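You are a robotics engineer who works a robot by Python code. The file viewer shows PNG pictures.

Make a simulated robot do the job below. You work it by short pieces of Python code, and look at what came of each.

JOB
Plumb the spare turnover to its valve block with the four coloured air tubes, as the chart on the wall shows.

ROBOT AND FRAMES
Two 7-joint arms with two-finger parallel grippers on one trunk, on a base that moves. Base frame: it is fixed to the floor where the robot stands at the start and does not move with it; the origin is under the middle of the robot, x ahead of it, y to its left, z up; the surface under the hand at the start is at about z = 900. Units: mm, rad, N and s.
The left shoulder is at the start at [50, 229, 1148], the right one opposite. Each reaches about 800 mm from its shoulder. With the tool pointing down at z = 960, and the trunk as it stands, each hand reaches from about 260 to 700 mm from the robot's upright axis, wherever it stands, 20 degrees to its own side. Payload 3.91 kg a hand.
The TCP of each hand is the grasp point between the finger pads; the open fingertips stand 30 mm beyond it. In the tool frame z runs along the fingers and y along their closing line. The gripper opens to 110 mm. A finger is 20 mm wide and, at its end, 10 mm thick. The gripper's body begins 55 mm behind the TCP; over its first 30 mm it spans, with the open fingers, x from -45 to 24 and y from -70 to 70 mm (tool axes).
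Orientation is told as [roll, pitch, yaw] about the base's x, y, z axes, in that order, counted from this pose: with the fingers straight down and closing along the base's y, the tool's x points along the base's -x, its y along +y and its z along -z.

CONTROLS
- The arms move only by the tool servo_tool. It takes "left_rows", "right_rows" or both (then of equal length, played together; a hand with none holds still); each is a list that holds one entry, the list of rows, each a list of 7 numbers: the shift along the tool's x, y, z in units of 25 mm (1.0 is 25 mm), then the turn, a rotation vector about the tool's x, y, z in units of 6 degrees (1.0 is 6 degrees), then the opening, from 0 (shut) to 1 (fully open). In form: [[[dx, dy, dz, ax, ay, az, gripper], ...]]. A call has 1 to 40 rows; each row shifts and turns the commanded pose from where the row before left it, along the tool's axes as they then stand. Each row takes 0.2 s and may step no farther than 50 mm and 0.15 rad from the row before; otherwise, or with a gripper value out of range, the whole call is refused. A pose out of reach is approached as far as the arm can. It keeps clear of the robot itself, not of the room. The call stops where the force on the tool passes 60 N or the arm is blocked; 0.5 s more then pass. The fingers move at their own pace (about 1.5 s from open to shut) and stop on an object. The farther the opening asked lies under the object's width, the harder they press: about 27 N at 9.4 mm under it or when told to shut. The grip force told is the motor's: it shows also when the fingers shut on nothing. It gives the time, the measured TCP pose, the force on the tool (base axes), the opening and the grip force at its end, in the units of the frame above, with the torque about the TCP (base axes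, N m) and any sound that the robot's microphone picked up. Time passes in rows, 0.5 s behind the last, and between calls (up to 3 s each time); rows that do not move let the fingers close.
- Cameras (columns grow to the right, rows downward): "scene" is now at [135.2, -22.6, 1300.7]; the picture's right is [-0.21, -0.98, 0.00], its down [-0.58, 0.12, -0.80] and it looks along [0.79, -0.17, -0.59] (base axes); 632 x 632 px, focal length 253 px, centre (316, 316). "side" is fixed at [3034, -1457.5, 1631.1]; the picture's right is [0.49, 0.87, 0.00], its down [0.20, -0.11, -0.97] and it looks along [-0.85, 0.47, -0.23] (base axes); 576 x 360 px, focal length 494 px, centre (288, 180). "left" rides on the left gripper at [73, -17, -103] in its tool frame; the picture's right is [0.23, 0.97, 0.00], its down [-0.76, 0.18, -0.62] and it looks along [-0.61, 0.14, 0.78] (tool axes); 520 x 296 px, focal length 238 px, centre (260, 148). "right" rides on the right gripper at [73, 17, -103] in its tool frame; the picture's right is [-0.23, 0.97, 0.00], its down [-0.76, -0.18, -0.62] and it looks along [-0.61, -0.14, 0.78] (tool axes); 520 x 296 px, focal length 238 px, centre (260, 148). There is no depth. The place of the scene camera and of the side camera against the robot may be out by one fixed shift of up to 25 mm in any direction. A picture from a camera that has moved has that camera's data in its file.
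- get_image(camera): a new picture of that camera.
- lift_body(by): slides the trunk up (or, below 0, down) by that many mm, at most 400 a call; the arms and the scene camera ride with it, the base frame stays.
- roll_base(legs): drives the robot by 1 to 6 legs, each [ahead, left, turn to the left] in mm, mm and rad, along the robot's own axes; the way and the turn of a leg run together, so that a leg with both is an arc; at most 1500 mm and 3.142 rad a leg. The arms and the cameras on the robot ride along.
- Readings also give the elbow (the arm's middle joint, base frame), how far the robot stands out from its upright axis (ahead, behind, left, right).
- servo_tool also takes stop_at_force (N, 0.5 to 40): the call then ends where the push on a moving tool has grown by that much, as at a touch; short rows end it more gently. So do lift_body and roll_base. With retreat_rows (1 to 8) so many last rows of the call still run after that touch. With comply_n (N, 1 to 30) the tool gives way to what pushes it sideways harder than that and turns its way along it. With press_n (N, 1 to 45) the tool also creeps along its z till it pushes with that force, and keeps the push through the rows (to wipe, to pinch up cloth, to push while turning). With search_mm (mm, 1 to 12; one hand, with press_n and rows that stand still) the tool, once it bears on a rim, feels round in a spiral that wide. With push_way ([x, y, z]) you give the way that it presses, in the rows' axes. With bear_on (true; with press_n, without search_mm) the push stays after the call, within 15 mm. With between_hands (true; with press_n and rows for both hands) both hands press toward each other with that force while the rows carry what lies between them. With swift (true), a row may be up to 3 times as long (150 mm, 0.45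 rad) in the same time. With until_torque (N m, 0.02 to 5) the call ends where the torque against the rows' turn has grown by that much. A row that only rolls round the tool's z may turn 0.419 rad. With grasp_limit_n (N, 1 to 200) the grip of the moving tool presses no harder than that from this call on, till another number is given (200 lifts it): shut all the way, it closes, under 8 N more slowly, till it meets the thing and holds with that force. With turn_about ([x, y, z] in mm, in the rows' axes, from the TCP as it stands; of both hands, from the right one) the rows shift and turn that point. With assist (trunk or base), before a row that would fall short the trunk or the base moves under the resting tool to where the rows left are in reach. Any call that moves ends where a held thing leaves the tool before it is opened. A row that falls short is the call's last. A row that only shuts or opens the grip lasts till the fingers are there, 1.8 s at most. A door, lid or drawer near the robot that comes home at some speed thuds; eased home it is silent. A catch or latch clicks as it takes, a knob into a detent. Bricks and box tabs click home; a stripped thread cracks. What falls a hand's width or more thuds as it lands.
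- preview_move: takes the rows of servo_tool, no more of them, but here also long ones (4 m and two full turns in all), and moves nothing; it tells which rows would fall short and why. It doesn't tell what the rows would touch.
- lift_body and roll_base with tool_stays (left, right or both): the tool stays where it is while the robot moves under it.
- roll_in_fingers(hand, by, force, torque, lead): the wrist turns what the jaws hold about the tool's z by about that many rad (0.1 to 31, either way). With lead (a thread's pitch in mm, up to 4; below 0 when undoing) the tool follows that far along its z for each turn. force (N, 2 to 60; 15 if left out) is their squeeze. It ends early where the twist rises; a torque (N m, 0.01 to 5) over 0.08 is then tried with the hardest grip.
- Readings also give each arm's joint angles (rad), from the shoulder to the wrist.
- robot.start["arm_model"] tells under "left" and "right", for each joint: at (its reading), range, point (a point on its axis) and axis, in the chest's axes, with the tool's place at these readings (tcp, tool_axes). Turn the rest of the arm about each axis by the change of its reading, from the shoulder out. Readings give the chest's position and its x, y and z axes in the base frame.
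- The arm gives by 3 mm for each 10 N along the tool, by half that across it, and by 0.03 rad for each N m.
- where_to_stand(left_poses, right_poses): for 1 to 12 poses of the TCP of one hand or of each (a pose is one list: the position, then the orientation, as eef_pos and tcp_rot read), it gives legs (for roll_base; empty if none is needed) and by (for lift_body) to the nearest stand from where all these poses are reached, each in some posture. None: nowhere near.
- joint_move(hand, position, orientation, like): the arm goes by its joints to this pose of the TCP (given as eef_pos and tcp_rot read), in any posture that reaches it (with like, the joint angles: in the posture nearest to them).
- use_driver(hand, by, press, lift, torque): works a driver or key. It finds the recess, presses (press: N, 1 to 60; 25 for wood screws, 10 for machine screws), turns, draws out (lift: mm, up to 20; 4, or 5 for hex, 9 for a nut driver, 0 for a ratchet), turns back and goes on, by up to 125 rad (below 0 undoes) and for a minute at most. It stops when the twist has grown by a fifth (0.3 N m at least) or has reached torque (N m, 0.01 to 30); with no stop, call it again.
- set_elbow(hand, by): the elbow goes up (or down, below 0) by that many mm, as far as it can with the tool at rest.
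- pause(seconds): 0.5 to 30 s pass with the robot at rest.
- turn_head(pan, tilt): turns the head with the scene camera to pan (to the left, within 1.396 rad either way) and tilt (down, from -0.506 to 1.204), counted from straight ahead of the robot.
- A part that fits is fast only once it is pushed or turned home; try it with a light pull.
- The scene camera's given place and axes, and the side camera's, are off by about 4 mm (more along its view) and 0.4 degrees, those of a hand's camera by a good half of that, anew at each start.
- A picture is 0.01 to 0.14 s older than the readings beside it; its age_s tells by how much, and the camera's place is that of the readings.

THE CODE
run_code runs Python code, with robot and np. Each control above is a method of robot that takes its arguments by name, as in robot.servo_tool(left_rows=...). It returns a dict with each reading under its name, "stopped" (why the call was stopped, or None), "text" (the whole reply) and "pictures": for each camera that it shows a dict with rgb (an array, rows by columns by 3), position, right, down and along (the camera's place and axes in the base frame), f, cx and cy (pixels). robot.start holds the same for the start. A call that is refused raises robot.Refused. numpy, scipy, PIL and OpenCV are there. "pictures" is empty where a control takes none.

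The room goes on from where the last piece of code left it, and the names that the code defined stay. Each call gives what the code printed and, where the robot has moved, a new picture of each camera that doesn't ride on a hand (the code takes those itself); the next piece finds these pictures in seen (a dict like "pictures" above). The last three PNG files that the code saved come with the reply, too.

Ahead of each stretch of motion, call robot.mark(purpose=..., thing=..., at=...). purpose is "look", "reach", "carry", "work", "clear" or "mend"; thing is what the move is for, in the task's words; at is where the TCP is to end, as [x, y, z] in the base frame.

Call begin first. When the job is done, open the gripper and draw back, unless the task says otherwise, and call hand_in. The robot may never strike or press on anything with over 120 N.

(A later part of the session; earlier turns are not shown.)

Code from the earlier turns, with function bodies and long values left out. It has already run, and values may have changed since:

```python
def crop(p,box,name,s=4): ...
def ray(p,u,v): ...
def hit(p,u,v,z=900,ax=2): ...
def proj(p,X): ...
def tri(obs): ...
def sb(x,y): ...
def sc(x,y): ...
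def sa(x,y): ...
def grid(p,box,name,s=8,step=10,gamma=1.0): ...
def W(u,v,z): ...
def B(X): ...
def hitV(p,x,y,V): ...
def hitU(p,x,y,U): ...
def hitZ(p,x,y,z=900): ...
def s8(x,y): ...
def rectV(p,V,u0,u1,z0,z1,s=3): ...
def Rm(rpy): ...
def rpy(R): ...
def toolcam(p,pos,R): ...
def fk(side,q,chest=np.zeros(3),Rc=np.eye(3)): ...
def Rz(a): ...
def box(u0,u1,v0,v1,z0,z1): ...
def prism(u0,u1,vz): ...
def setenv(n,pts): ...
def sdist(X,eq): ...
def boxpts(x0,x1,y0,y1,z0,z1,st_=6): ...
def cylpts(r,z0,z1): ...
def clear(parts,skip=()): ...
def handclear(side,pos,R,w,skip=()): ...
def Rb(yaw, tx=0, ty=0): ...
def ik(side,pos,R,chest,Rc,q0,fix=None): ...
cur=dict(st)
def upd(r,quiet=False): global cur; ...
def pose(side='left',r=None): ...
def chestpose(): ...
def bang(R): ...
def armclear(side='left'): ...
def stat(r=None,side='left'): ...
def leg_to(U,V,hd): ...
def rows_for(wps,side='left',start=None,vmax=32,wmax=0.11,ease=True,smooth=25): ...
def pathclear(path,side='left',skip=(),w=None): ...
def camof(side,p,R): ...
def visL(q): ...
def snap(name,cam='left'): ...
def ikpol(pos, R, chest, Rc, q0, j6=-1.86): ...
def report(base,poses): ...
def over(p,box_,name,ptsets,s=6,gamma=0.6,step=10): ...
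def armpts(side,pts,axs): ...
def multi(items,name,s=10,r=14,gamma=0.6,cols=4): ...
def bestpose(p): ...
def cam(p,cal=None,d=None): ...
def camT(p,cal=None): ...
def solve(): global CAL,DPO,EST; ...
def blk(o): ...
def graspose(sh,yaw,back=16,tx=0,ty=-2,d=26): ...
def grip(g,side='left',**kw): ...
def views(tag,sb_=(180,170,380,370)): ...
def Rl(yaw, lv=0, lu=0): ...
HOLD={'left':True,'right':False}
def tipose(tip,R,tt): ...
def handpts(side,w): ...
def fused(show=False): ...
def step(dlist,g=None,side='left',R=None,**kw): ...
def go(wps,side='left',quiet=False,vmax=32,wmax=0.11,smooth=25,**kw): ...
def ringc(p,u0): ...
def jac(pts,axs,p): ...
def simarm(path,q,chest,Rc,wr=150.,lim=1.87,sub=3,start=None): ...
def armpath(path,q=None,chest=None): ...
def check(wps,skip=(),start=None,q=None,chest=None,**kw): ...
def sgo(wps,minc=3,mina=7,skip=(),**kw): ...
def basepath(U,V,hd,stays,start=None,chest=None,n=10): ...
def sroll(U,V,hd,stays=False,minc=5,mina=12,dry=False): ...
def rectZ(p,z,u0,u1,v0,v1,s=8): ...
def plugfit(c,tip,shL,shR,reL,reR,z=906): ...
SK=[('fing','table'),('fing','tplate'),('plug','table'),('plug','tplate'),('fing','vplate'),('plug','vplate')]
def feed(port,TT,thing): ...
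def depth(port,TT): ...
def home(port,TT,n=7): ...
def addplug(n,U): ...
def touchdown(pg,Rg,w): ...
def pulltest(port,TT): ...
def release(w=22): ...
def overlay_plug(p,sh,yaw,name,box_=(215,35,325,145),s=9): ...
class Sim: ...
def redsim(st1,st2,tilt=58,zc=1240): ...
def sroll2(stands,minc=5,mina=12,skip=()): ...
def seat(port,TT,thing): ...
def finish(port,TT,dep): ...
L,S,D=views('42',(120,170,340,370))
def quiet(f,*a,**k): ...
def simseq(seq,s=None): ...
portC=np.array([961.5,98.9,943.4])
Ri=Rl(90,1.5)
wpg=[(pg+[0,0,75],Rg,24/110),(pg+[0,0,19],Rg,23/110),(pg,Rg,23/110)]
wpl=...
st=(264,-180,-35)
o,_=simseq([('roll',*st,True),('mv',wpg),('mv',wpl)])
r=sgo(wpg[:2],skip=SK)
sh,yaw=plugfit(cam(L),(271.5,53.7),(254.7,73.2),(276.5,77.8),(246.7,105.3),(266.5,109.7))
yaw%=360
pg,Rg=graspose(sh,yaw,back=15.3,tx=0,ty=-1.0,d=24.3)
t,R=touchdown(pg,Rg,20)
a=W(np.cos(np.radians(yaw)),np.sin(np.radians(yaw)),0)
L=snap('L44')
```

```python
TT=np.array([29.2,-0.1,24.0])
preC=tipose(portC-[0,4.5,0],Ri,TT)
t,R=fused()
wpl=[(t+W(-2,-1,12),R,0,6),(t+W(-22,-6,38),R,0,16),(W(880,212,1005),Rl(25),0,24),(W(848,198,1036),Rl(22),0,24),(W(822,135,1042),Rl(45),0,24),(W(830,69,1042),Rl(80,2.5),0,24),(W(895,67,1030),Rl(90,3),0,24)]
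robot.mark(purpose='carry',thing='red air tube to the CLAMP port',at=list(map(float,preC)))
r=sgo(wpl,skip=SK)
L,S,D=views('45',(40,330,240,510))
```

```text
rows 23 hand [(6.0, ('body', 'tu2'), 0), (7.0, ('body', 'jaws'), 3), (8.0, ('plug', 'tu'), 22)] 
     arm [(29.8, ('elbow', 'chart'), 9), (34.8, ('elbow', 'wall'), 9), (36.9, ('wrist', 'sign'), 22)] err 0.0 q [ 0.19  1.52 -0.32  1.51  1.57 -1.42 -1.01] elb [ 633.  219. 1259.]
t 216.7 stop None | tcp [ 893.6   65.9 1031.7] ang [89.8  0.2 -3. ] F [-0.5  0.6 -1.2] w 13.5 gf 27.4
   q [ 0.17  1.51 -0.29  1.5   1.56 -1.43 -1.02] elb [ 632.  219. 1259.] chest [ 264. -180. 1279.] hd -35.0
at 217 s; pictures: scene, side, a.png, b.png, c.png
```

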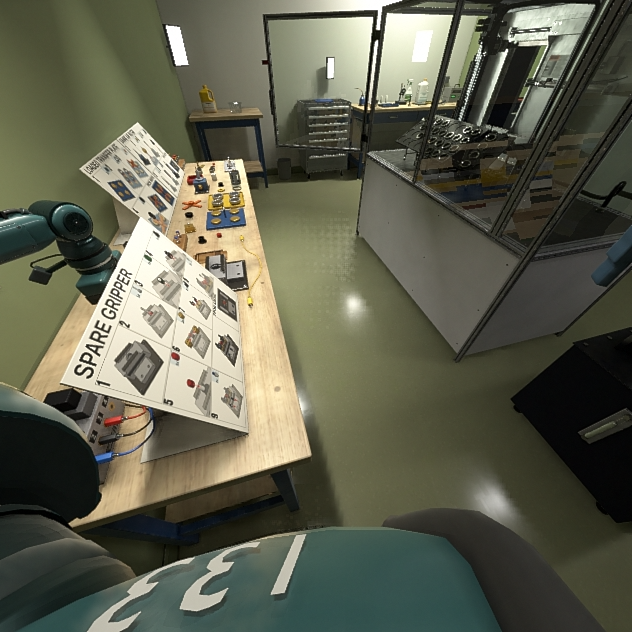

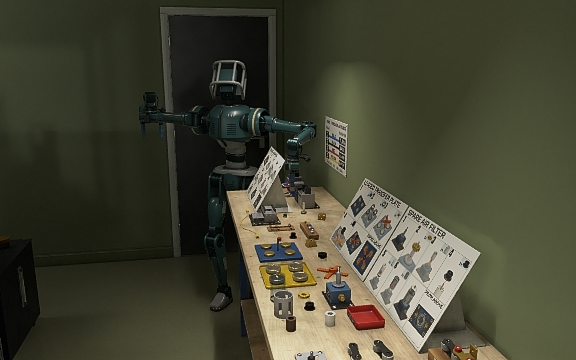

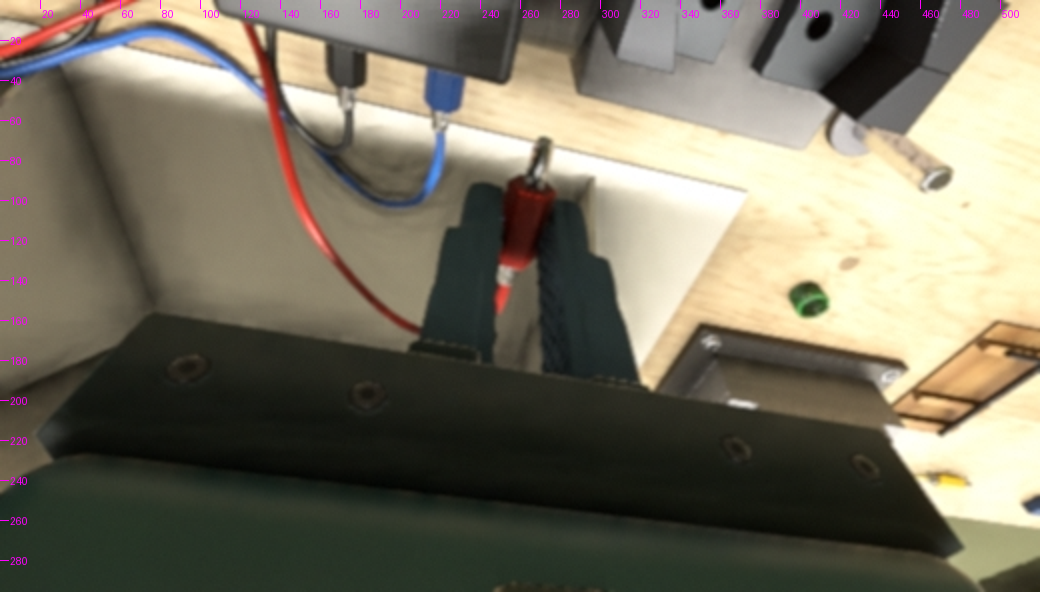

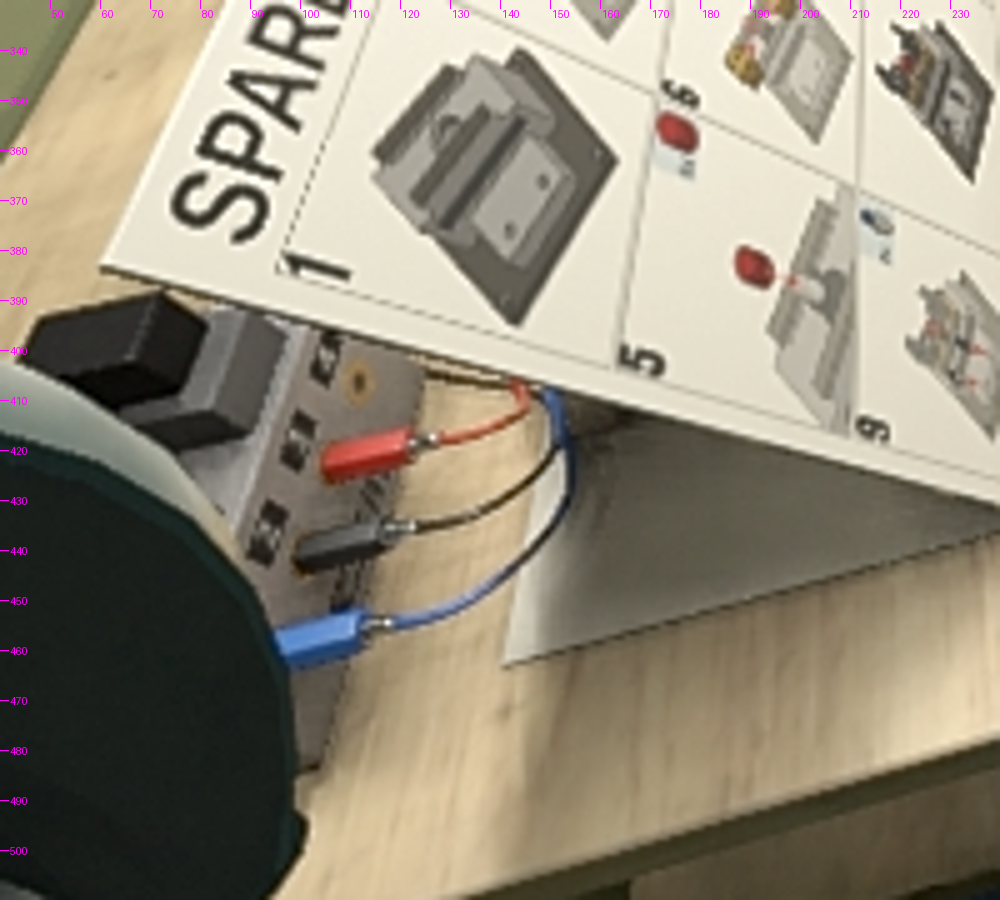

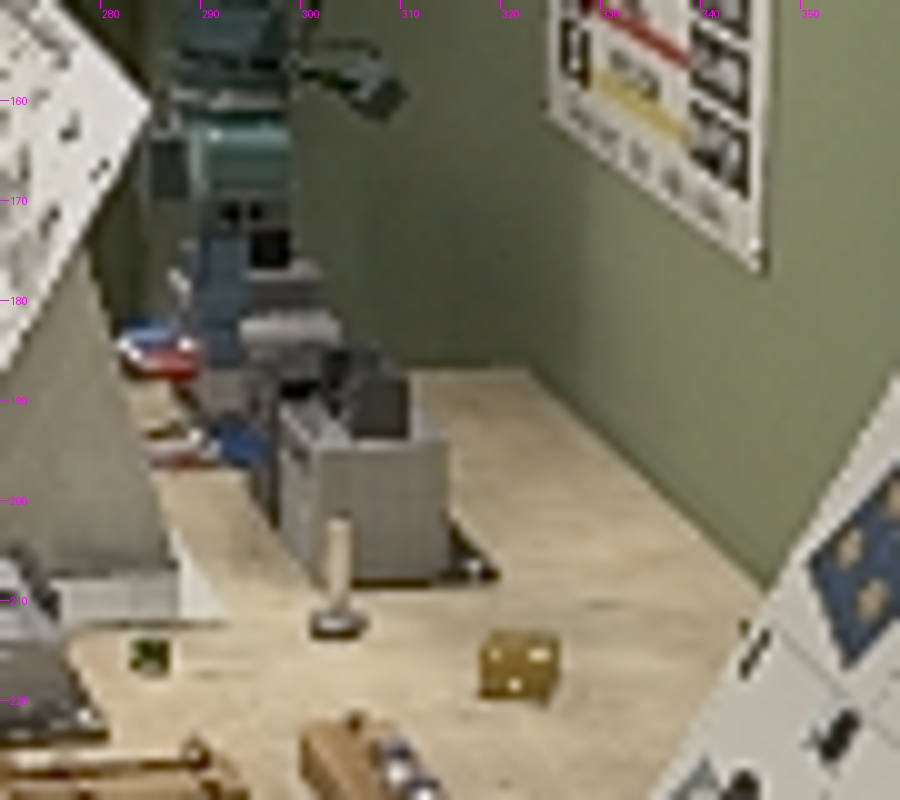

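```python
print(B(preC))
wp=[(W(950,66,1014),Rl(90,2.5),0,18),(W(961.5,66,998),Rl(90,2),0,12),(preC,Ri,0,8)]
r=sgo(wp,skip=SK,minc=2)
L=snap('L46');grid(L,(0,0,520,296),'a.png',2,step=20);grid(L,(215,45,325,155),'b.png',9,step=5,gamma=0.7)
t,R=fused(True);print(B(t+R@TT)-portC)
```

```text
[961.6   65.84 968.16]
rows 10 hand [(3.8, ('plug', 'tu2'), 5), (13.4, ('plug', 'tu'), 0), (16.4, ('body', 'g2'), 9)] 
     arm [(12.2, ('wrist', 'sign'), 8), (28.8, ('fore', 'sign'), 7), (36.1, ('upper', 'sign'), 9)] err 0.0 q [ 0.59  1.11 -0.43  1.06  1.17 -1.55 -1.25] elb [ 672.  149. 1169.]
t 219.2 stop None | tcp [962.2  65.9 967.2] ang [90.   0.1 -1.8] F [-0.4  1.3  0. ] w 13.5 gf 27.0
   q [ 0.58  1.11 -0.41  1.06  1.16 -1.57 -1.25] elb [ 672.  152. 1166.] chest [ 264. -180. 1276.] hd -35.0
read [962.15  65.94 967.2 ] cam [961.41  65.14 967.02] fk [961.92  65.65 967.99]
[ 0.25 -4.84 -0.97]
at 219 s; pictures: scene, side, a.png, b.png
```

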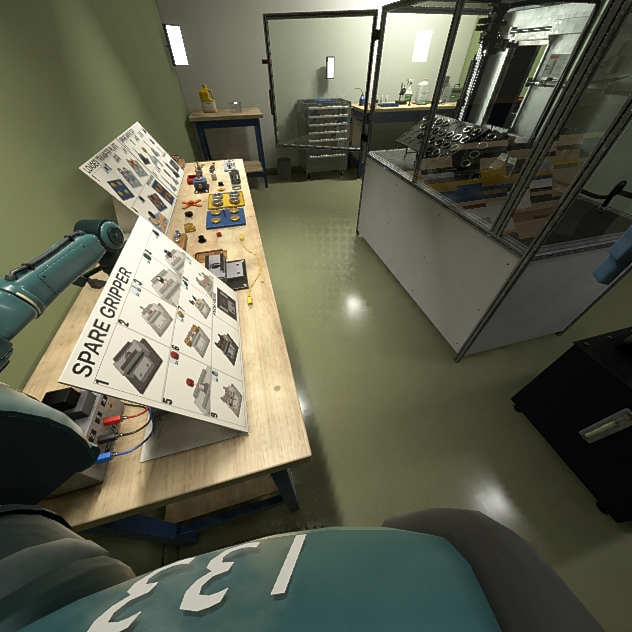

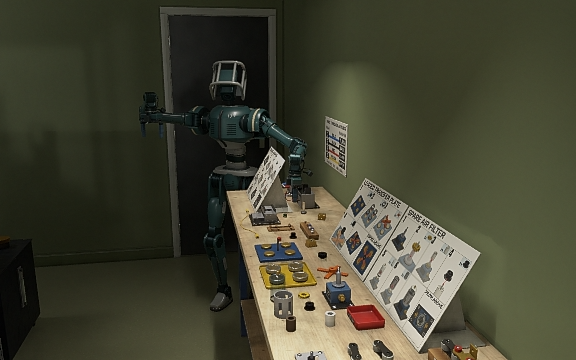

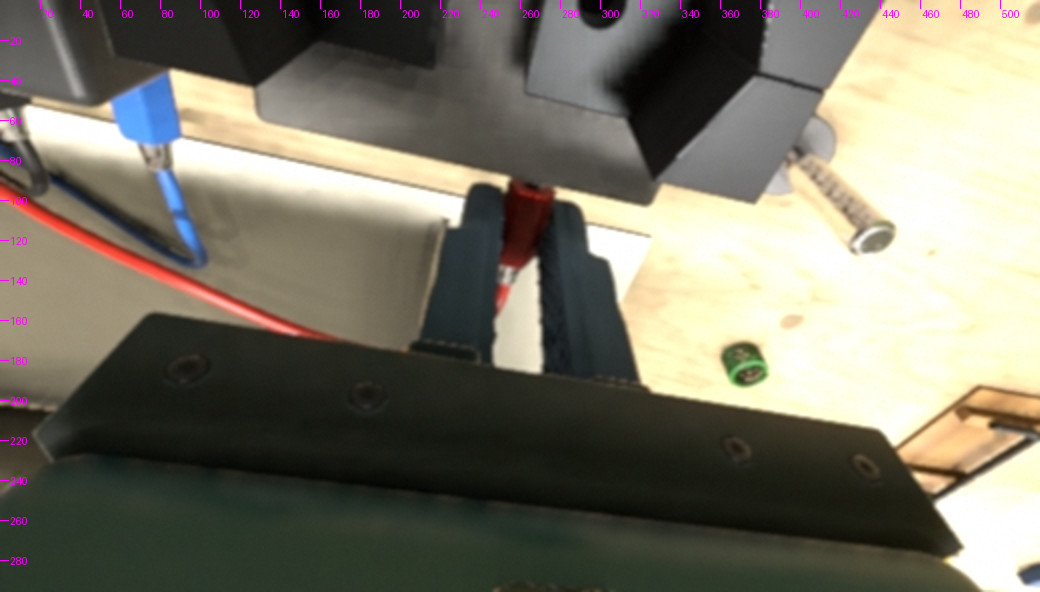

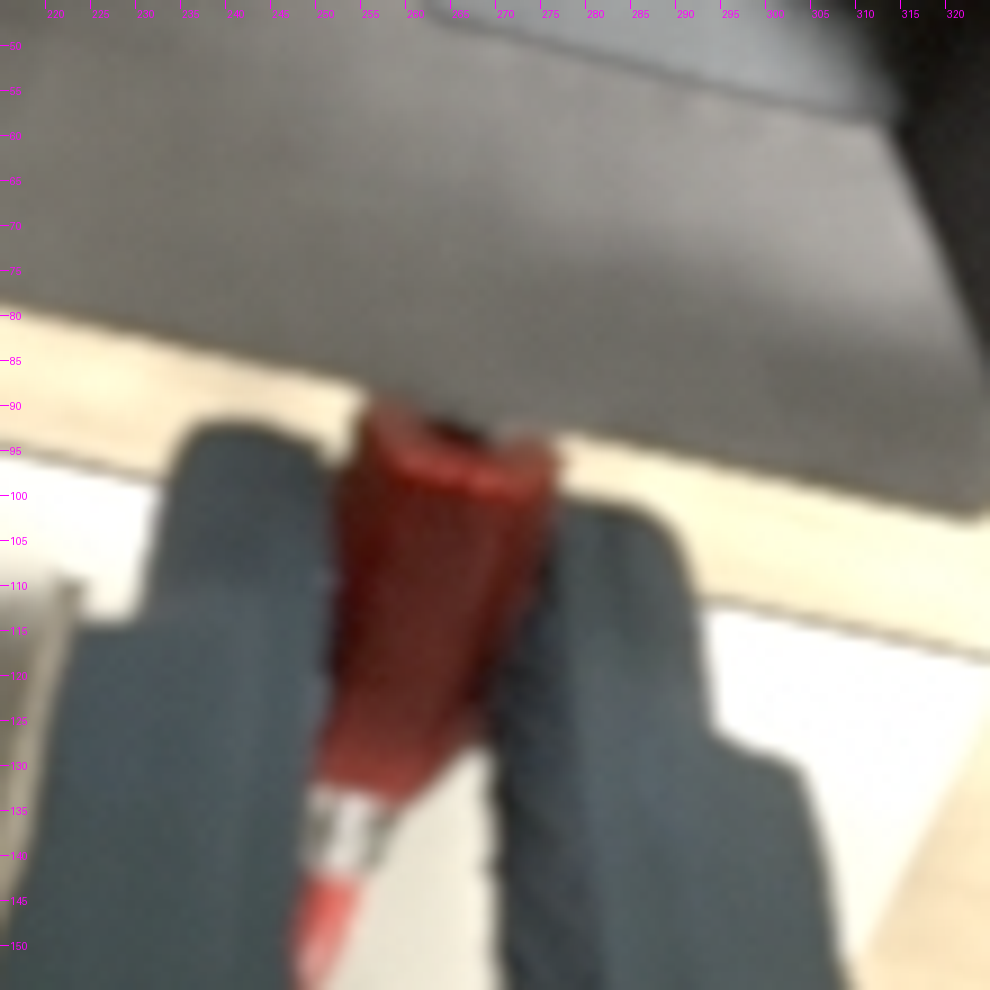

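```python
ok=seat(portC+[0,0,0.3],TT,'red air tube into the CLAMP port');print(ok, B(cur['left_torque']))
```

```text
read [962.15  65.94 967.2 ] cam [961.41  65.14 967.02] fk [961.92  65.65 967.99]
tip [961.75  94.06 942.43] err [-0.25  4.84  1.27]
t 221.4 stop stopped in row 8 (left hand): the force on the tool changed by as much as was asked; the commanded pose now lies on the row's line, as far along as the tool got | tcp [961.1  78.3 968.9] ang [90.1  0.3 -1.7] F [-1.8  2.5 -0.1] w 13.5 gf 26.7
   q [ 0.57  1.12 -0.4   1.04  1.17 -1.57 -1.27] elb [ 671.  152. 1168.] chest [ 264. -180. 1276.] hd -35.0
tip [961.01 105.82 943.86] depth 6.9
t 223.9 stop None | tcp [961.8  84.3 969. ] ang [89.9  0.1 -2.3] F [ -3.4 -11.7   1.4] w 13.5 gf 26.5
   q [ 0.56  1.14 -0.38  1.03  1.19 -1.55 -1.3 ] elb [ 669.  157. 1172.] chest [ 265. -182. 1276.] hd -35.0
   SOUND ['heard: snap']
   tip [961.86 112.04 943.9 ] depth 13.1
t 225.2 stop None | tcp [961.   83.1 968.6] ang [90.5  0.2 -0.6] F [-2.   7.8 -0.4] w 13.5 gf 26.8
   q [ 0.57  1.13 -0.4   1.04  1.16 -1.57 -1.27] elb [ 672.  153. 1165.] chest [ 263. -178. 1276.] hd -35.0
   tip [960.95 112.97 944.34] depth 14.1
pull (np.float64(7.7524000491189335), np.float64(14.07216106743536))
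True [0.2  0.07 0.01]
at 225 s; pictures: scene, side
```

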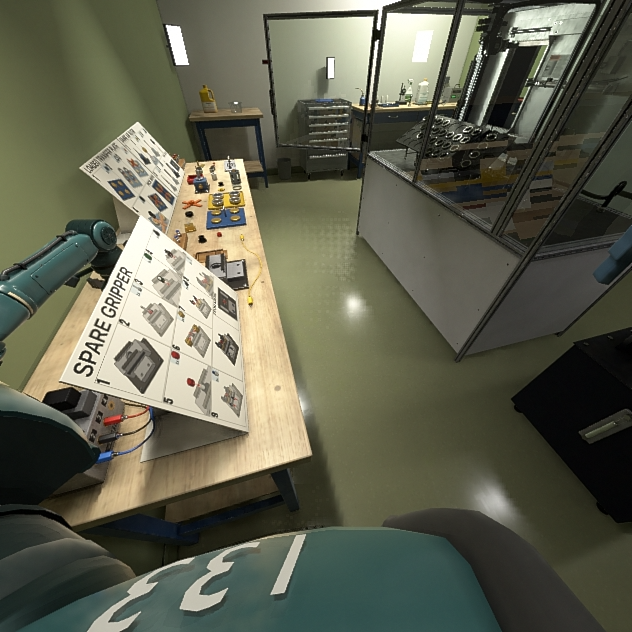

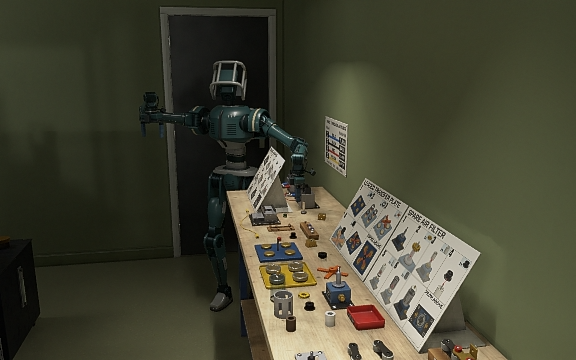

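```python
S=snap('S47','scene');D=snap('D47','side')
for n,(x,y) in dict(cellcorner=(458,360),cellfar=(358,234),cab1=(514,408),cab2=(628,520),cell2=(560,336)).items(): print(n,hitZ(S,x,y,0))
print('cab side',hitZ(D,34,322,0),hitZ(D,2,345,0))
grid(S,(185,215,285,325),'a.png',9,step=5,gamma=0.9)
grid(D,(225,195,315,250),'b.png',11,step=5,gamma=0.9)
grid(S,(440,230,632,560),'c.png',3,step=20,gamma=0.55)
```

```text
cellcorner [ 1070.93 -1382.49     0.  ]
cellfar [ 2840.49 -1365.25     0.  ]
cab1 [  703.27 -1485.52     0.  ]
cab2 [  159.43 -1572.7      0.  ]
cell2 [ 1062.16 -2227.93     0.  ]
cab side [  180.32 -1499.4      0.  ] [  432.94 -1604.97     0.  ]
at 225 s; pictures: a.png, b.png, c.png
```

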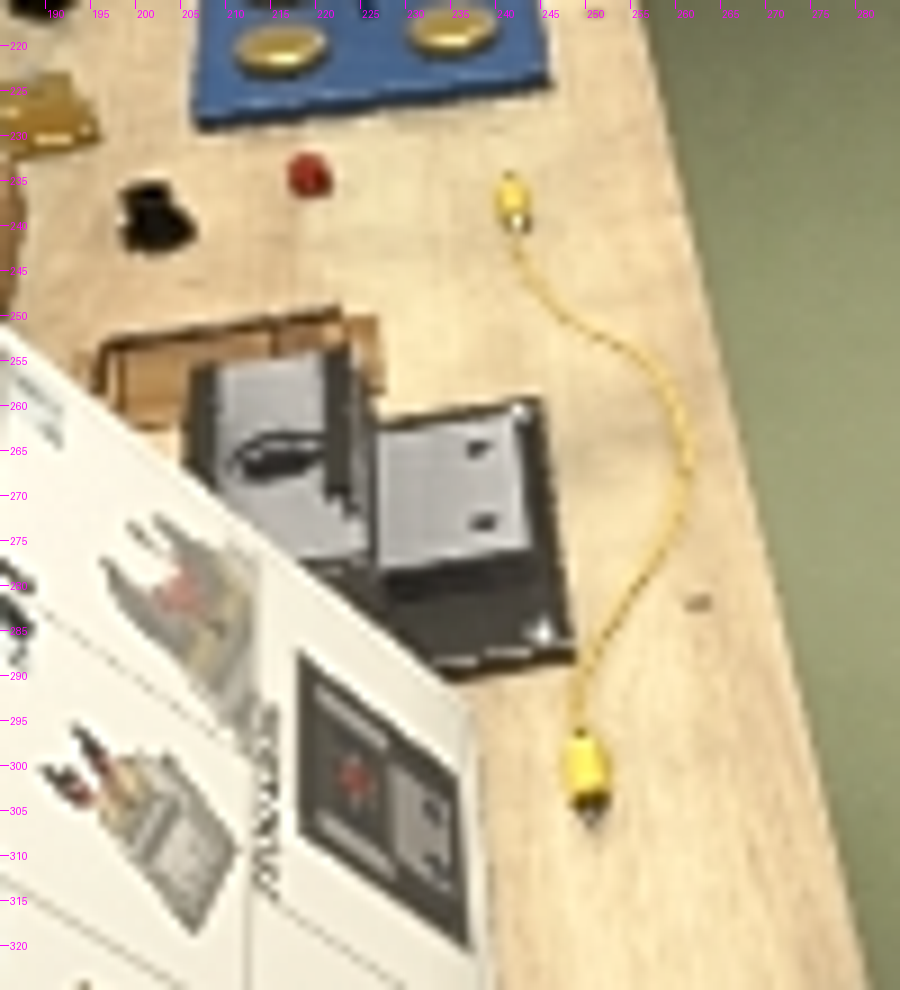

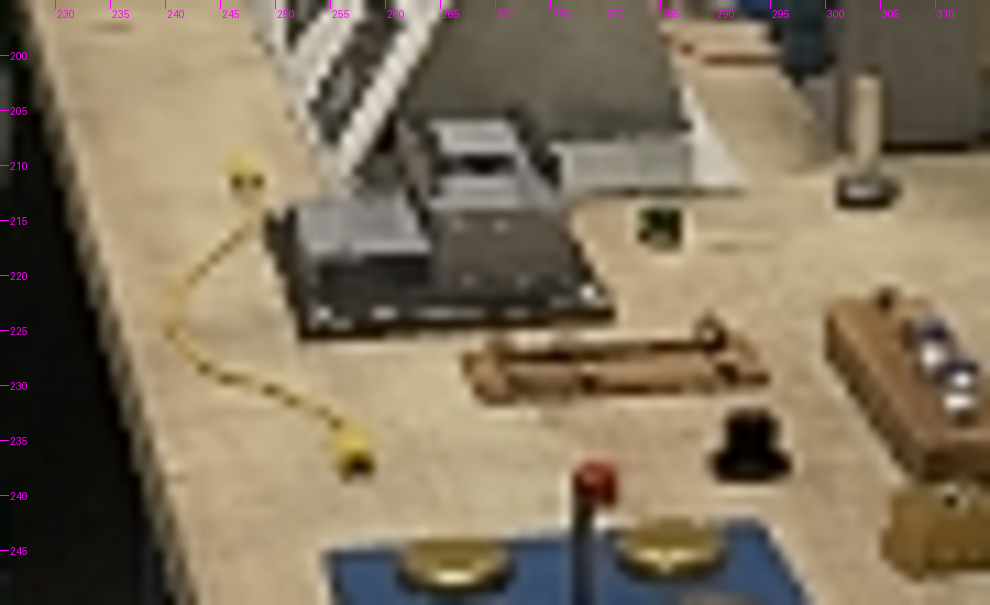

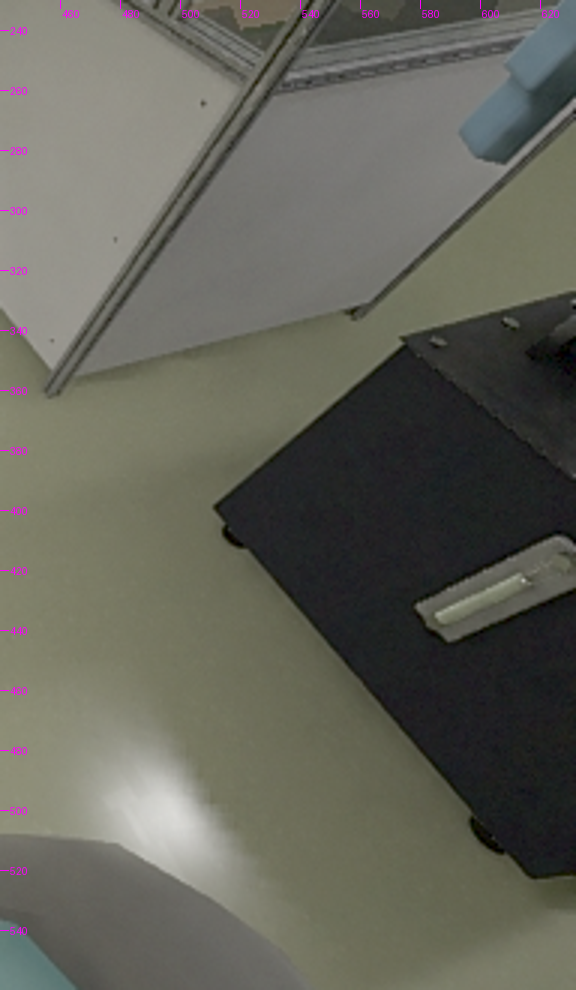

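```python
for n,(x,y,z) in dict(A=(250.2,300.5,906),tip=(251,306.5,906),B=(241.8,236.5,906),f1=(248.8,287.7,906),f2=(245,259.3,906),bulge=(261.5,266,902),foot=(238,318,900),foot2=(237,294,900),edge=(281,324,900)).items(): print(n,hitZ(S,x,y,z))
for n,(x,y,z) in dict(A=(247.3,210.8,906),B=(257,236,906),f2=(252.5,224,906),f3=(280.5,222.5,906),bulge=(240,223,902),pin=(303.5,212.5,904)).items(): print('D',n,hitZ(D,x,y,z))
setenv('fixt',box(1012,1150,-168,-20,900,935));setenv('fixt2',box(1030,1140,-112,-30,900,975))
addplug('pCLAMP',961.3)
HOLD['left']=False
g=22/110
t,R=fused()
def run(seq,s=None):
    o,s=simseq(seq,s);[print('   ',x) for x in o];print('   end',B(s.p).round(),np.round(s.q,2),'elb',B(fk('left',s.q,*s.ch)[2][3]).round());return s
s0=Sim();s0.g=g
up=[(W(961,84,1015),Rl(90,1),g,20),(W(958,92,1110),Rl(100,0,-8),g),(W(965,85,1225),Rl(120,0,-28),g)]
s=run([('mv',up)],s0)
import copy
for st in [(268,-420,-35),(268,-440,-30),(268,-400,-40)]:
    print(st)
    s1=run([('roll',*st,False)],copy.copy(s))
    s2=run([('mv',[(W(972,-180,1100),Rl(160,0,-8),g),(W(970,-178,1000),Rl(180),g),(W(970,-176,930),Rb(180,0,-1),g)])],s1)
```

```text
A [ 968.55 -174.5   906.  ]
tip [ 941.94 -174.68  906.  ]
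B [1362.11 -172.39  906.  ]
f1 [1029.69 -175.02  906.  ]
f2 [1193.37 -174.01  906.  ]
bulge [1143.08 -226.31  902.  ]
foot [ 910.74 -135.16  900.  ]
foot2 [1015.86 -137.04  900.  ]
edge [ 857.64 -247.75  900.  ]
D A [ 954.34 -183.46  906.  ]
D B [1333.71 -183.2   906.  ]
D f2 [1167.96 -182.77  906.  ]
D f3 [1170.56  -51.76  906.  ]
D bulge [1130.31 -237.09  902.  ]
D pin [1029.6    89.68  904.  ]
    ((3.5, ('fing', 'pCLAMP')), (23.6, ('wrist', 'sign')), np.float64(0.0), 'q4min', np.float64(1.05), 'q7', np.float64(-1.27), np.float64(-0.53), 'q6', np.float64(-1.71))
   end [ 965.   85. 1225.] [ 0.56  1.5  -0.12  1.53  1.23 -1.59 -0.53] elb [ 637.  217. 1267.]
(268, -420, -35)
    ((16.6, ('fing', 'sign')), (29.7, ('elbow', 'sign')), np.float64(0.0), 'q4min', np.float64(1.53), 'q7', np.float64(-0.53), np.float64(-0.53), 'q6', np.float64(-1.59))
   end [ 970. -157. 1225.] [ 0.56  1.5  -0.12  1.53  1.23 -1.59 -0.53] elb [ 642.  -25. 1267.]
    ((7.8, ('fing', 'sign')), (25.6, ('elbow', 'sign')), np.float64(0.0), 'q4min', np.float64(0.99), 'q7', np.float64(-0.49), np.float64(0.3), 'q6', np.float64(-1.78))
   end [ 970. -176.  930.] [ 0.53  0.99 -0.29  0.99  0.99 -1.53  0.27] elb [ 674. -111. 1137.]
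(268, -440, -30)
    ((14.5, ('fing', 'sign')), (29.6, ('elbow', 'sign')), np.float64(0.0), 'q4min', np.float64(1.53), 'q7', np.float64(-0.53), np.float64(-0.53), 'q6', np.float64(-1.59))
   end [ 944. -117. 1225.] [ 0.56  1.5  -0.12  1.53  1.23 -1.59 -0.53] elb [ 606.  -14. 1267.]
    ((7.8, ('fing', 'sign')), (21.1, ('elbow', 'sign')), np.float64(0.0), 'q4min', np.float64(0.87), 'q7', np.float64(-0.5), np.float64(0.23), 'q6', np.float64(-1.8))
   end [ 970. -176.  930.] [ 0.71  0.9  -0.4   0.87  0.92 -1.53  0.2 ] elb [ 670. -133. 1138.]
(268, -400, -40)
    ((13.7, ('fing', 'sign')), (30.5, ('elbow', 'sign')), np.float64(0.0), 'q4min', np.float64(1.53), 'q7', np.float64(-0.53), np.float64(-0.53), 'q6', np.float64(-1.59))
   end [ 990. -199. 1225.] [ 0.56  1.5  -0.12  1.53  1.23 -1.59 -0.53] elb [ 675.  -39. 1267.]
    ((7.8, ('fing', 'sign')), (23.8, ('elbow', 'sign')), np.float64(0.0), 'q4min', np.float64(1.09), 'q7', np.float64(-0.49), np.float64(0.4), 'q6', np.float64(-1.65))
   end [ 970. -176.  930.] [ 0.35  1.14 -0.27  1.09  1.15 -1.46  0.37] elb [ 682.  -85. 1156.]
at 225 s; pictures: none, as the robot has not moved
```

```python
setenv('fixt',box(1020,1190,-178,-45,900,908));setenv('fixt1',box(1045,1150,-170,-112,900,935));setenv('fixt2',box(1040,1150,-112,-50,900,975))
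up=[(W(961,84,1015),Rl(90,1),g,20),(W(958,94,1110),Rl(100,0,-8),g),(W(960,105,1235),Rl(130,0,-28),g)]
s0=Sim();s0.g=g;s=run([('mv',up)],s0)
st1=(268,-450,-37)
s1=run([('roll',*st1,False)],copy.copy(s))
dn=[(W(972,-182,1110),Rl(170,0,-10),g),(W(972,-178,1010),Rl(180),g),(W(972,-176,930),Rb(180,0,-1),g)]
s2=run([('mv',dn)],s1)
lift=[(W(973,-179,945),Rb(180,0,-1),0,6),(W(992,-205,1020),Rl(180,0,-4),0,20),(W(1040,-218,1150),Rl(180,0,-25),0,24),(W(1060,-218,1300),Rl(180,0,-48),0,24),(W(1030,-212,1570),Rl(180,0,-58),0,32)]
s3=run([('mv',lift)],s2)
for st in [(95,-268,-17.7),(95,-250,-17.7),(110,-230,-20)]:
    print(st);s4=run([('roll',*st,False)],copy.copy(s3))
    lay=[(W(840,225,1400),Rl(180,0,-55),0),(W(825,233,1255),Rl(180,0,-55),0),(W(725,233,1208),Rl(180,0,-45),0),(W(645,230,1135),Rl(180,0,-25),0),(W(605,226,1072),Rl(180,0,-8),0)]
    s5=run([('mv',lay)],s4)
```

```text
((3.6, ('fing', 'pCLAMP')), (23.5, ('wrist', 'sign')), np.float64(0.0), 'q4min', np.float64(1.05), 'q7', np.float64(-1.27), np.float64(-0.36), 'q6', np.float64(-1.7))
   end [ 960.  105. 1235.] [ 0.48  1.71 -0.21  1.52  1.44 -1.42 -0.36] elb [ 612.  233. 1319.]
    ((25.1, ('fing', 'sign')), (61.3, ('upper', 'sign')), np.float64(0.0), 'q4min', np.float64(1.52), 'q7', np.float64(-0.36), np.float64(-0.36), 'q6', np.float64(-1.42))
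   end [ 974. -191. 1235.] [ 0.48  1.71 -0.21  1.52  1.44 -1.42 -0.36] elb [ 631.  -51. 1320.]
    ((7.8, ('fing', 'sign')), (55.1, ('fore', 'sign')), np.float64(0.0), 'q4min', np.float64(0.96), 'q7', np.float64(-0.32), np.float64(0.28), 'q6', np.float64(-1.65))
   end [ 972. -176.  930.] [ 0.45  1.11 -0.31  0.96  1.13 -1.46  0.23] elb [ 675. -125. 1156.]
    ((10.8, ('fing', 'sign')), (55.4, ('fore', 'sign')), np.float64(0.0), 'q4min', np.float64(0.72), 'q7', np.float64(-0.03), np.float64(0.38), 'q6', np.float64(-1.72))
   end [1030. -212. 1570.] [ 2.15  0.82 -0.58  0.72  0.32 -1.66 -0.03] elb [ 717. -228. 1412.]
(95, -268, -17.7)
    ((78.7, ('body', 'wall')), (111.0, ('elbow', 'g1')), np.float64(0.0), 'q4min', np.float64(0.72), 'q7', np.float64(-0.03), np.float64(-0.03), 'q6', np.float64(-1.66))
   end [ 736.  208. 1570.] [ 2.15  0.82 -0.58  0.72  0.32 -1.66 -0.03] elb [ 445.   90. 1412.]
    ((35.0, ('body', 'chart')), (50.2, ('wrist', 'chart')), np.float64(0.0), 'q4min', np.float64(0.56), 'q7', np.float64(-0.36), np.float64(0.01), 'q6', np.float64(-1.8))
   end [ 605.  226. 1072.] [-0.18  1.15  0.62  1.53  1.11 -1.8   0.01] elb [ 295.  211. 1160.]
(95, -250, -17.7)
    ((60.7, ('body', 'wall')), (106.9, ('elbow', 'g1')), np.float64(0.0), 'q4min', np.float64(0.72), 'q7', np.float64(-0.03), np.float64(-0.03), 'q6', np.float64(-1.66))
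   end [ 736.  226. 1570.] [ 2.15  0.82 -0.58  0.72  0.32 -1.66 -0.03] elb [ 445.  108. 1412.]
    ((35.0, ('body', 'chart')), (43.9, ('elbow', 'wall')), np.float64(0.0), 'q4min', np.float64(0.68), 'q7', np.float64(-0.29), np.float64(0.07), 'q6', np.float64(-1.8))
   end [ 605.  226. 1072.] [-0.18  1.15  0.6   1.58  1.12 -1.8   0.07] elb [ 295.  229. 1160.]
(110, -230, -20)
    ((64.8, ('body', 'wall')), (104.4, ('elbow', 'g1')), np.float64(0.0), 'q4min', np.float64(0.72), 'q7', np.float64(-0.03), np.float64(-0.03), 'q6', np.float64(-1.66))
   end [ 769.  220. 1570.] [ 2.15  0.82 -0.58  0.72  0.32 -1.66 -0.03] elb [ 474.  113. 1412.]
    ((35.0, ('body', 'chart')), (24.0, ('elbow', 'wall')), np.float64(0.0), 'q4min', np.float64(0.76), 'q7', np.float64(-0.17), np.float64(0.14), 'q6', np.float64(-1.8))
   end [ 605.  226. 1072.] [-0.43  1.12  0.81  1.71  1.17 -1.8   0.14] elb [ 296.  249. 1159.]
at 225 s; pictures: none, as the robot has not moved
```

```python
HOLD['left']=True
robot.mark(purpose='clear',thing='red air tube',at=list(map(float,W(960,105,1235))))
release()
r=sgo(up,minc=1)
robot.mark(purpose='reach',thing='yellow air tube',at=list(map(float,W(972,-178,930))))
r=sroll(*st1)
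assert not r['stopped']
L,S,D=views('48',(60,150,300,380))
```

```text
t 225.8 stop None | tcp [961.   83.1 968.7] ang [90.2  0.2 -1. ] F [-3.2  2.3  0.7] w 13.5 gf 27.4
   q [ 0.57  1.13 -0.39  1.04  1.17 -1.56 -1.28] elb [ 667.  152. 1168.] chest [ 264. -179. 1276.] hd -35.0
t 226.4 stop None | tcp [962.8  84.  968.1] ang [90.3 -0.2 -1.8] F [ 0.4  0.6 -0.4] w 21.5 gf 0.0
   q [ 0.56  1.14 -0.39  1.04  1.18 -1.55 -1.28] elb [ 668.  157. 1167.] chest [ 264. -180. 1276.] hd -35.0
rows 13 hand [(2.6, ('fing', 'pCLAMP'), 0), (4.8, ('fing', 'tu2'), 0), (13.5, ('body', 'jaws'), 0)] 
     arm [(26.1, ('wrist', 'sign'), 1), (37.7, ('upper', 'sign'), 0), (40.0, ('fore', 'sign'), 1)] err 0.0 q [ 0.48  1.73 -0.23  1.52  1.46 -1.4  -0.36] elb [ 610.  232. 1324.]
t 229.5 stop None | tcp [ 959.   102.9 1236.3] ang [126.2 -23.4 -16. ] F [-0.8 -0.2 -0.9] w 21.5 gf 0.0
   q [ 0.51  1.74 -0.29  1.54  1.46 -1.37 -0.35] elb [ 608.  235. 1333.] chest [ 264. -179. 1284.] hd -35.0
roll hand [(24.0, ('fing', 'sign'), 2), (37.2, ('fing', 'g2'), 2)] arm [(66.0, ('upper', 'sign'), 3), (69.5, ('elbow', 'g1'), 6), (69.5, ('upper', 'g1'), 7)] err 0.0 elb [ 627.  -49. 1332.]
t 232.1 stop None | tcp [ 972.5 -192.  1234.8] ang [124.2 -23.4 -16.1] F [ 0.3 -0.4  0.2] w 21.5 gf 0.0
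   q [ 0.5   1.73 -0.28  1.54  1.46 -1.38 -0.35] elb [ 627.  -52. 1332.] chest [ 268. -451. 1284.] hd -37.1
at 232 s; pictures: scene, side, a.png, b.png, c.png
```

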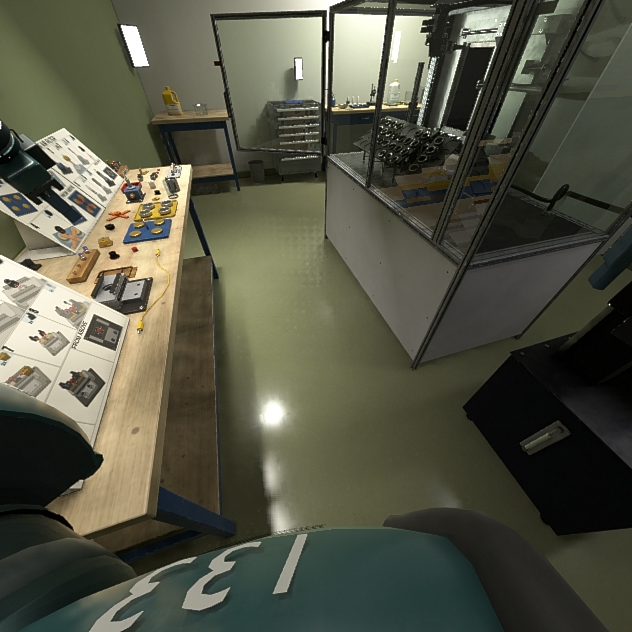

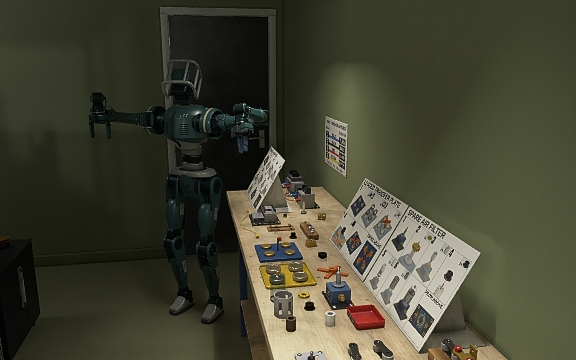

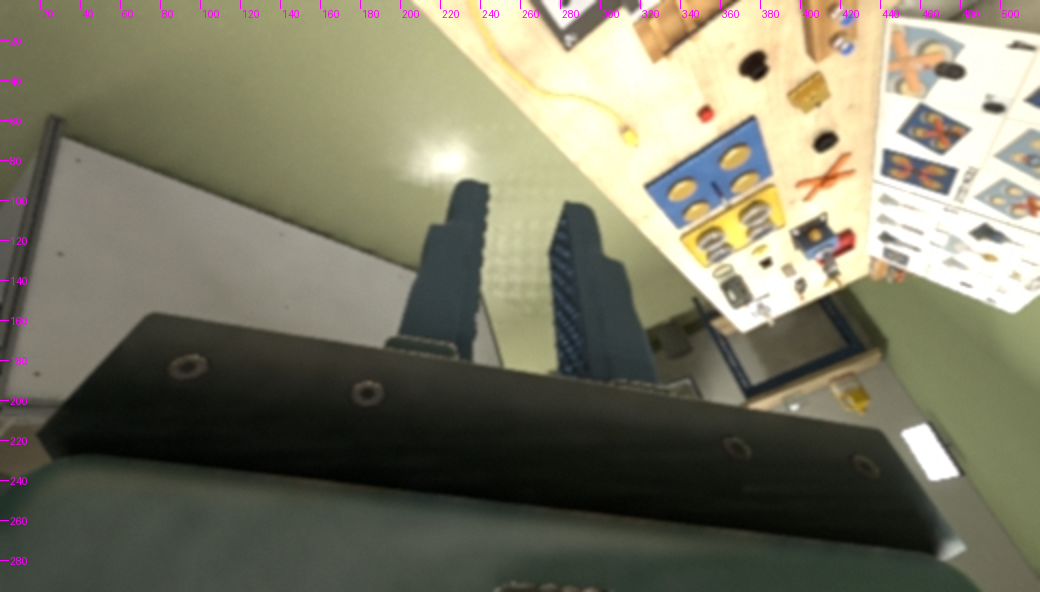

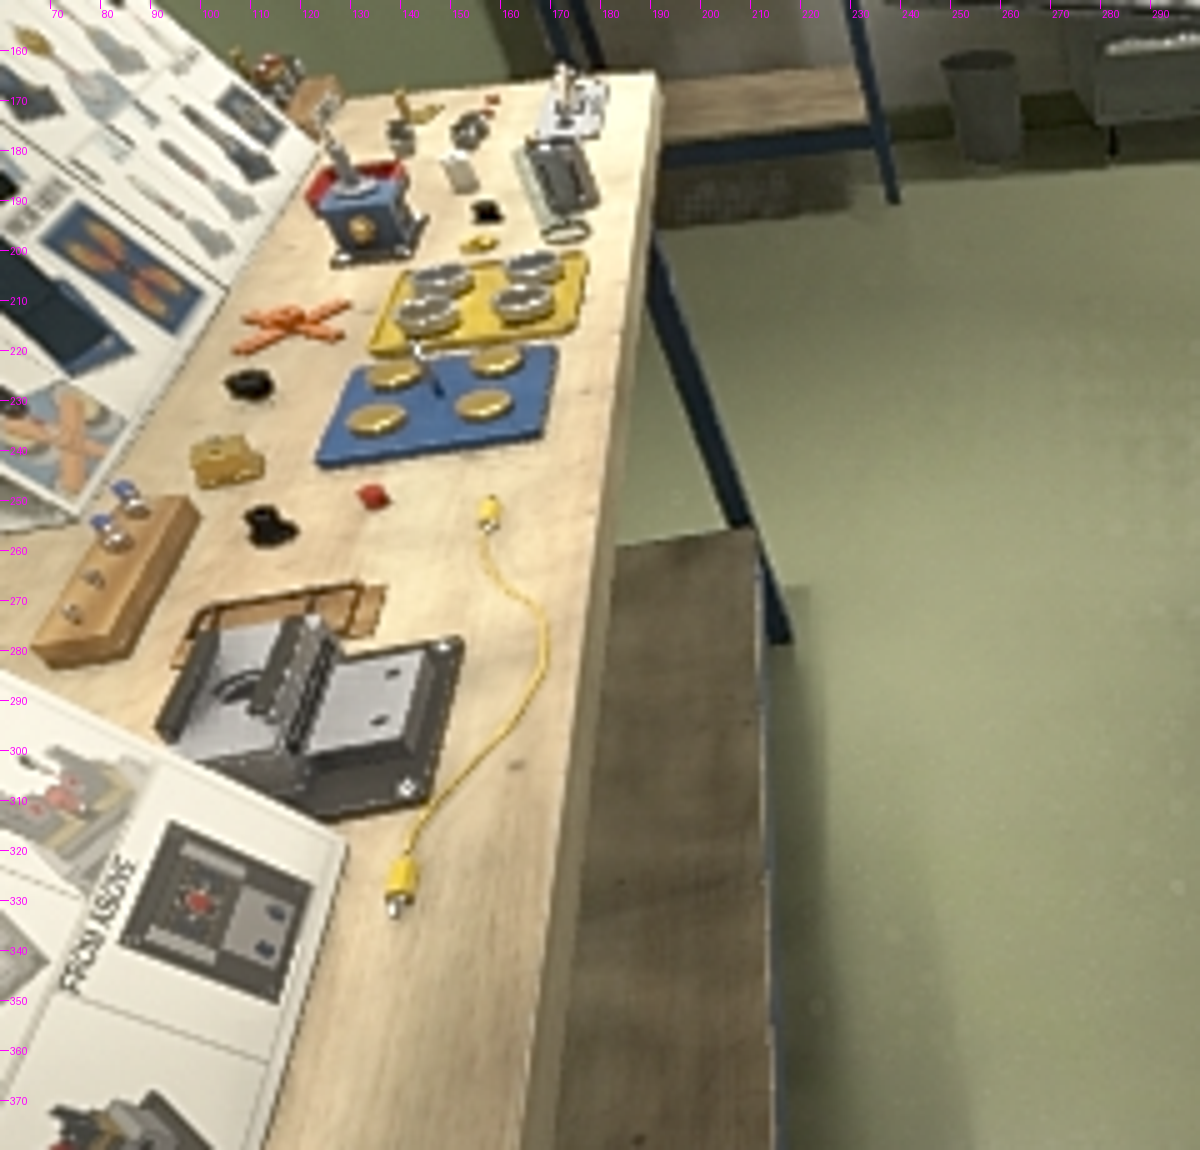

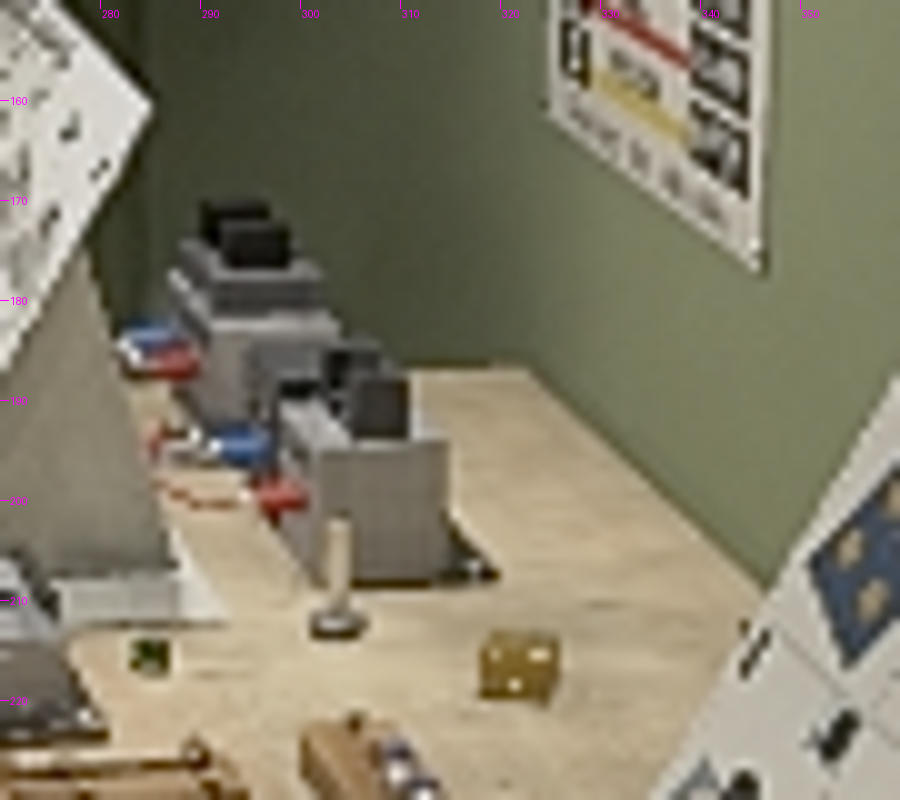

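```python
for n,(x,y,z) in dict(A=(140.1,325.5,906),tip=(138.6,332.5,906),rear=(141.2,320.5,906),B=(158,252,906),f1=(145,310,906),f2=(153,277.3,906),foot2=(129.5,319,900),foot=(113,380,900),edge=(167,360,900)).items(): print(n,hitZ(S,x,y,z))
print('hand cam: B',hitZ(cam(L),314.5,67.5,906),'f2',hitZ(cam(L),284,25,906))
grid(S,(120,305,160,345),'a.png',20,step=5)
```

```text
A [ 965.59 -171.47  906.  ]
tip [ 939.27 -172.    906.  ]
rear [ 985.21 -171.15  906.  ]
B [1352.72 -171.37  906.  ]
f1 [1027.68 -174.57  906.  ]
f2 [1189.39 -175.1   906.  ]
foot2 [1008.2  -134.67  900.  ]
foot [ 805.73 -137.31  900.  ]
edge [ 828.67 -250.4   900.  ]
hand cam: B [1361.63 -178.94  906.  ] f2 [1203.09 -177.53  906.  ]
at 232 s; pictures: a.png
```

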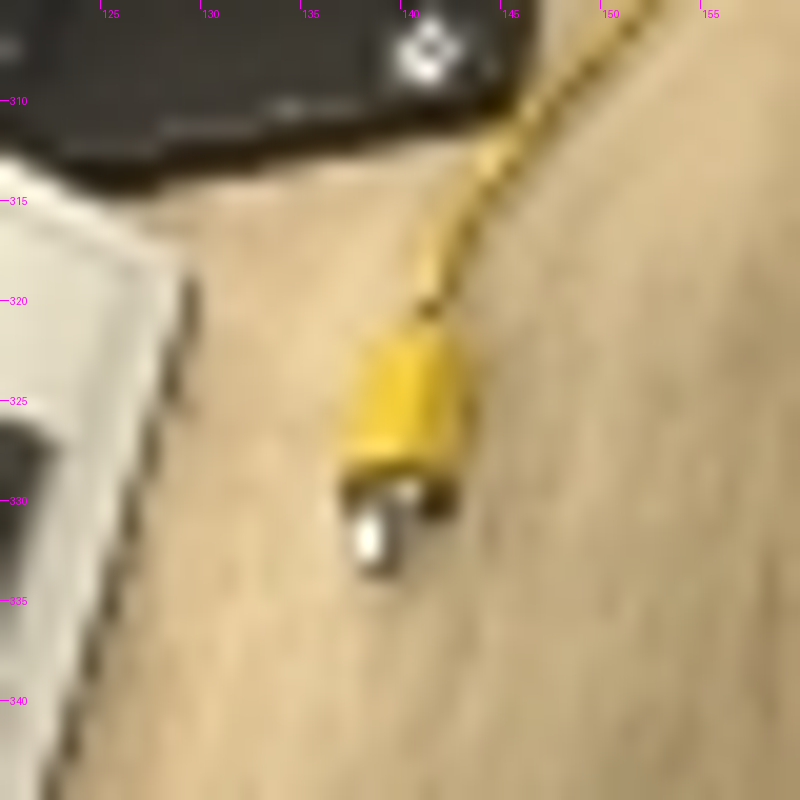

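```python
dn=[(W(972,-186,1110),Rl(170,0,-10),g),(W(969,-180,1010),Rl(181),g,26),(W(968,-178,958),Rb(181,0,-1),g,14)]
r=sgo(dn,skip=SK)
L=snap('L49');grid(L,(0,0,520,296),'a.png',2,step=20);grid(L,(215,25,325,135),'b.png',9,step=5,gamma=1.3)
```

```text
rows 17 hand [(23.2, ('fing', 'sign'), 16), (26.1, ('fing', 'g2'), 16), (34.1, ('body', 'sign'), 16)] 
     arm [(58.4, ('fore', 'sign'), 16), (58.7, ('elbow', 'sign'), 8), (63.5, ('fore', 'g1'), 16)] err 0.0 q [ 0.44  1.18 -0.35  1.04  1.21 -1.47  0.3 ] elb [ 673. -113. 1180.]
t 236.0 stop None | tcp [ 968.9 -178.4  959.2] ang [181.1  -0.2  -0.9] F [ 0.7 -0.7  0.3] w 21.5 gf 0.1
   q [ 0.44  1.17 -0.33  1.03  1.18 -1.49  0.29] elb [ 672. -115. 1172.] chest [ 268. -451. 1284.] hd -37.1
at 236 s; pictures: scene, side, a.png, b.png
```

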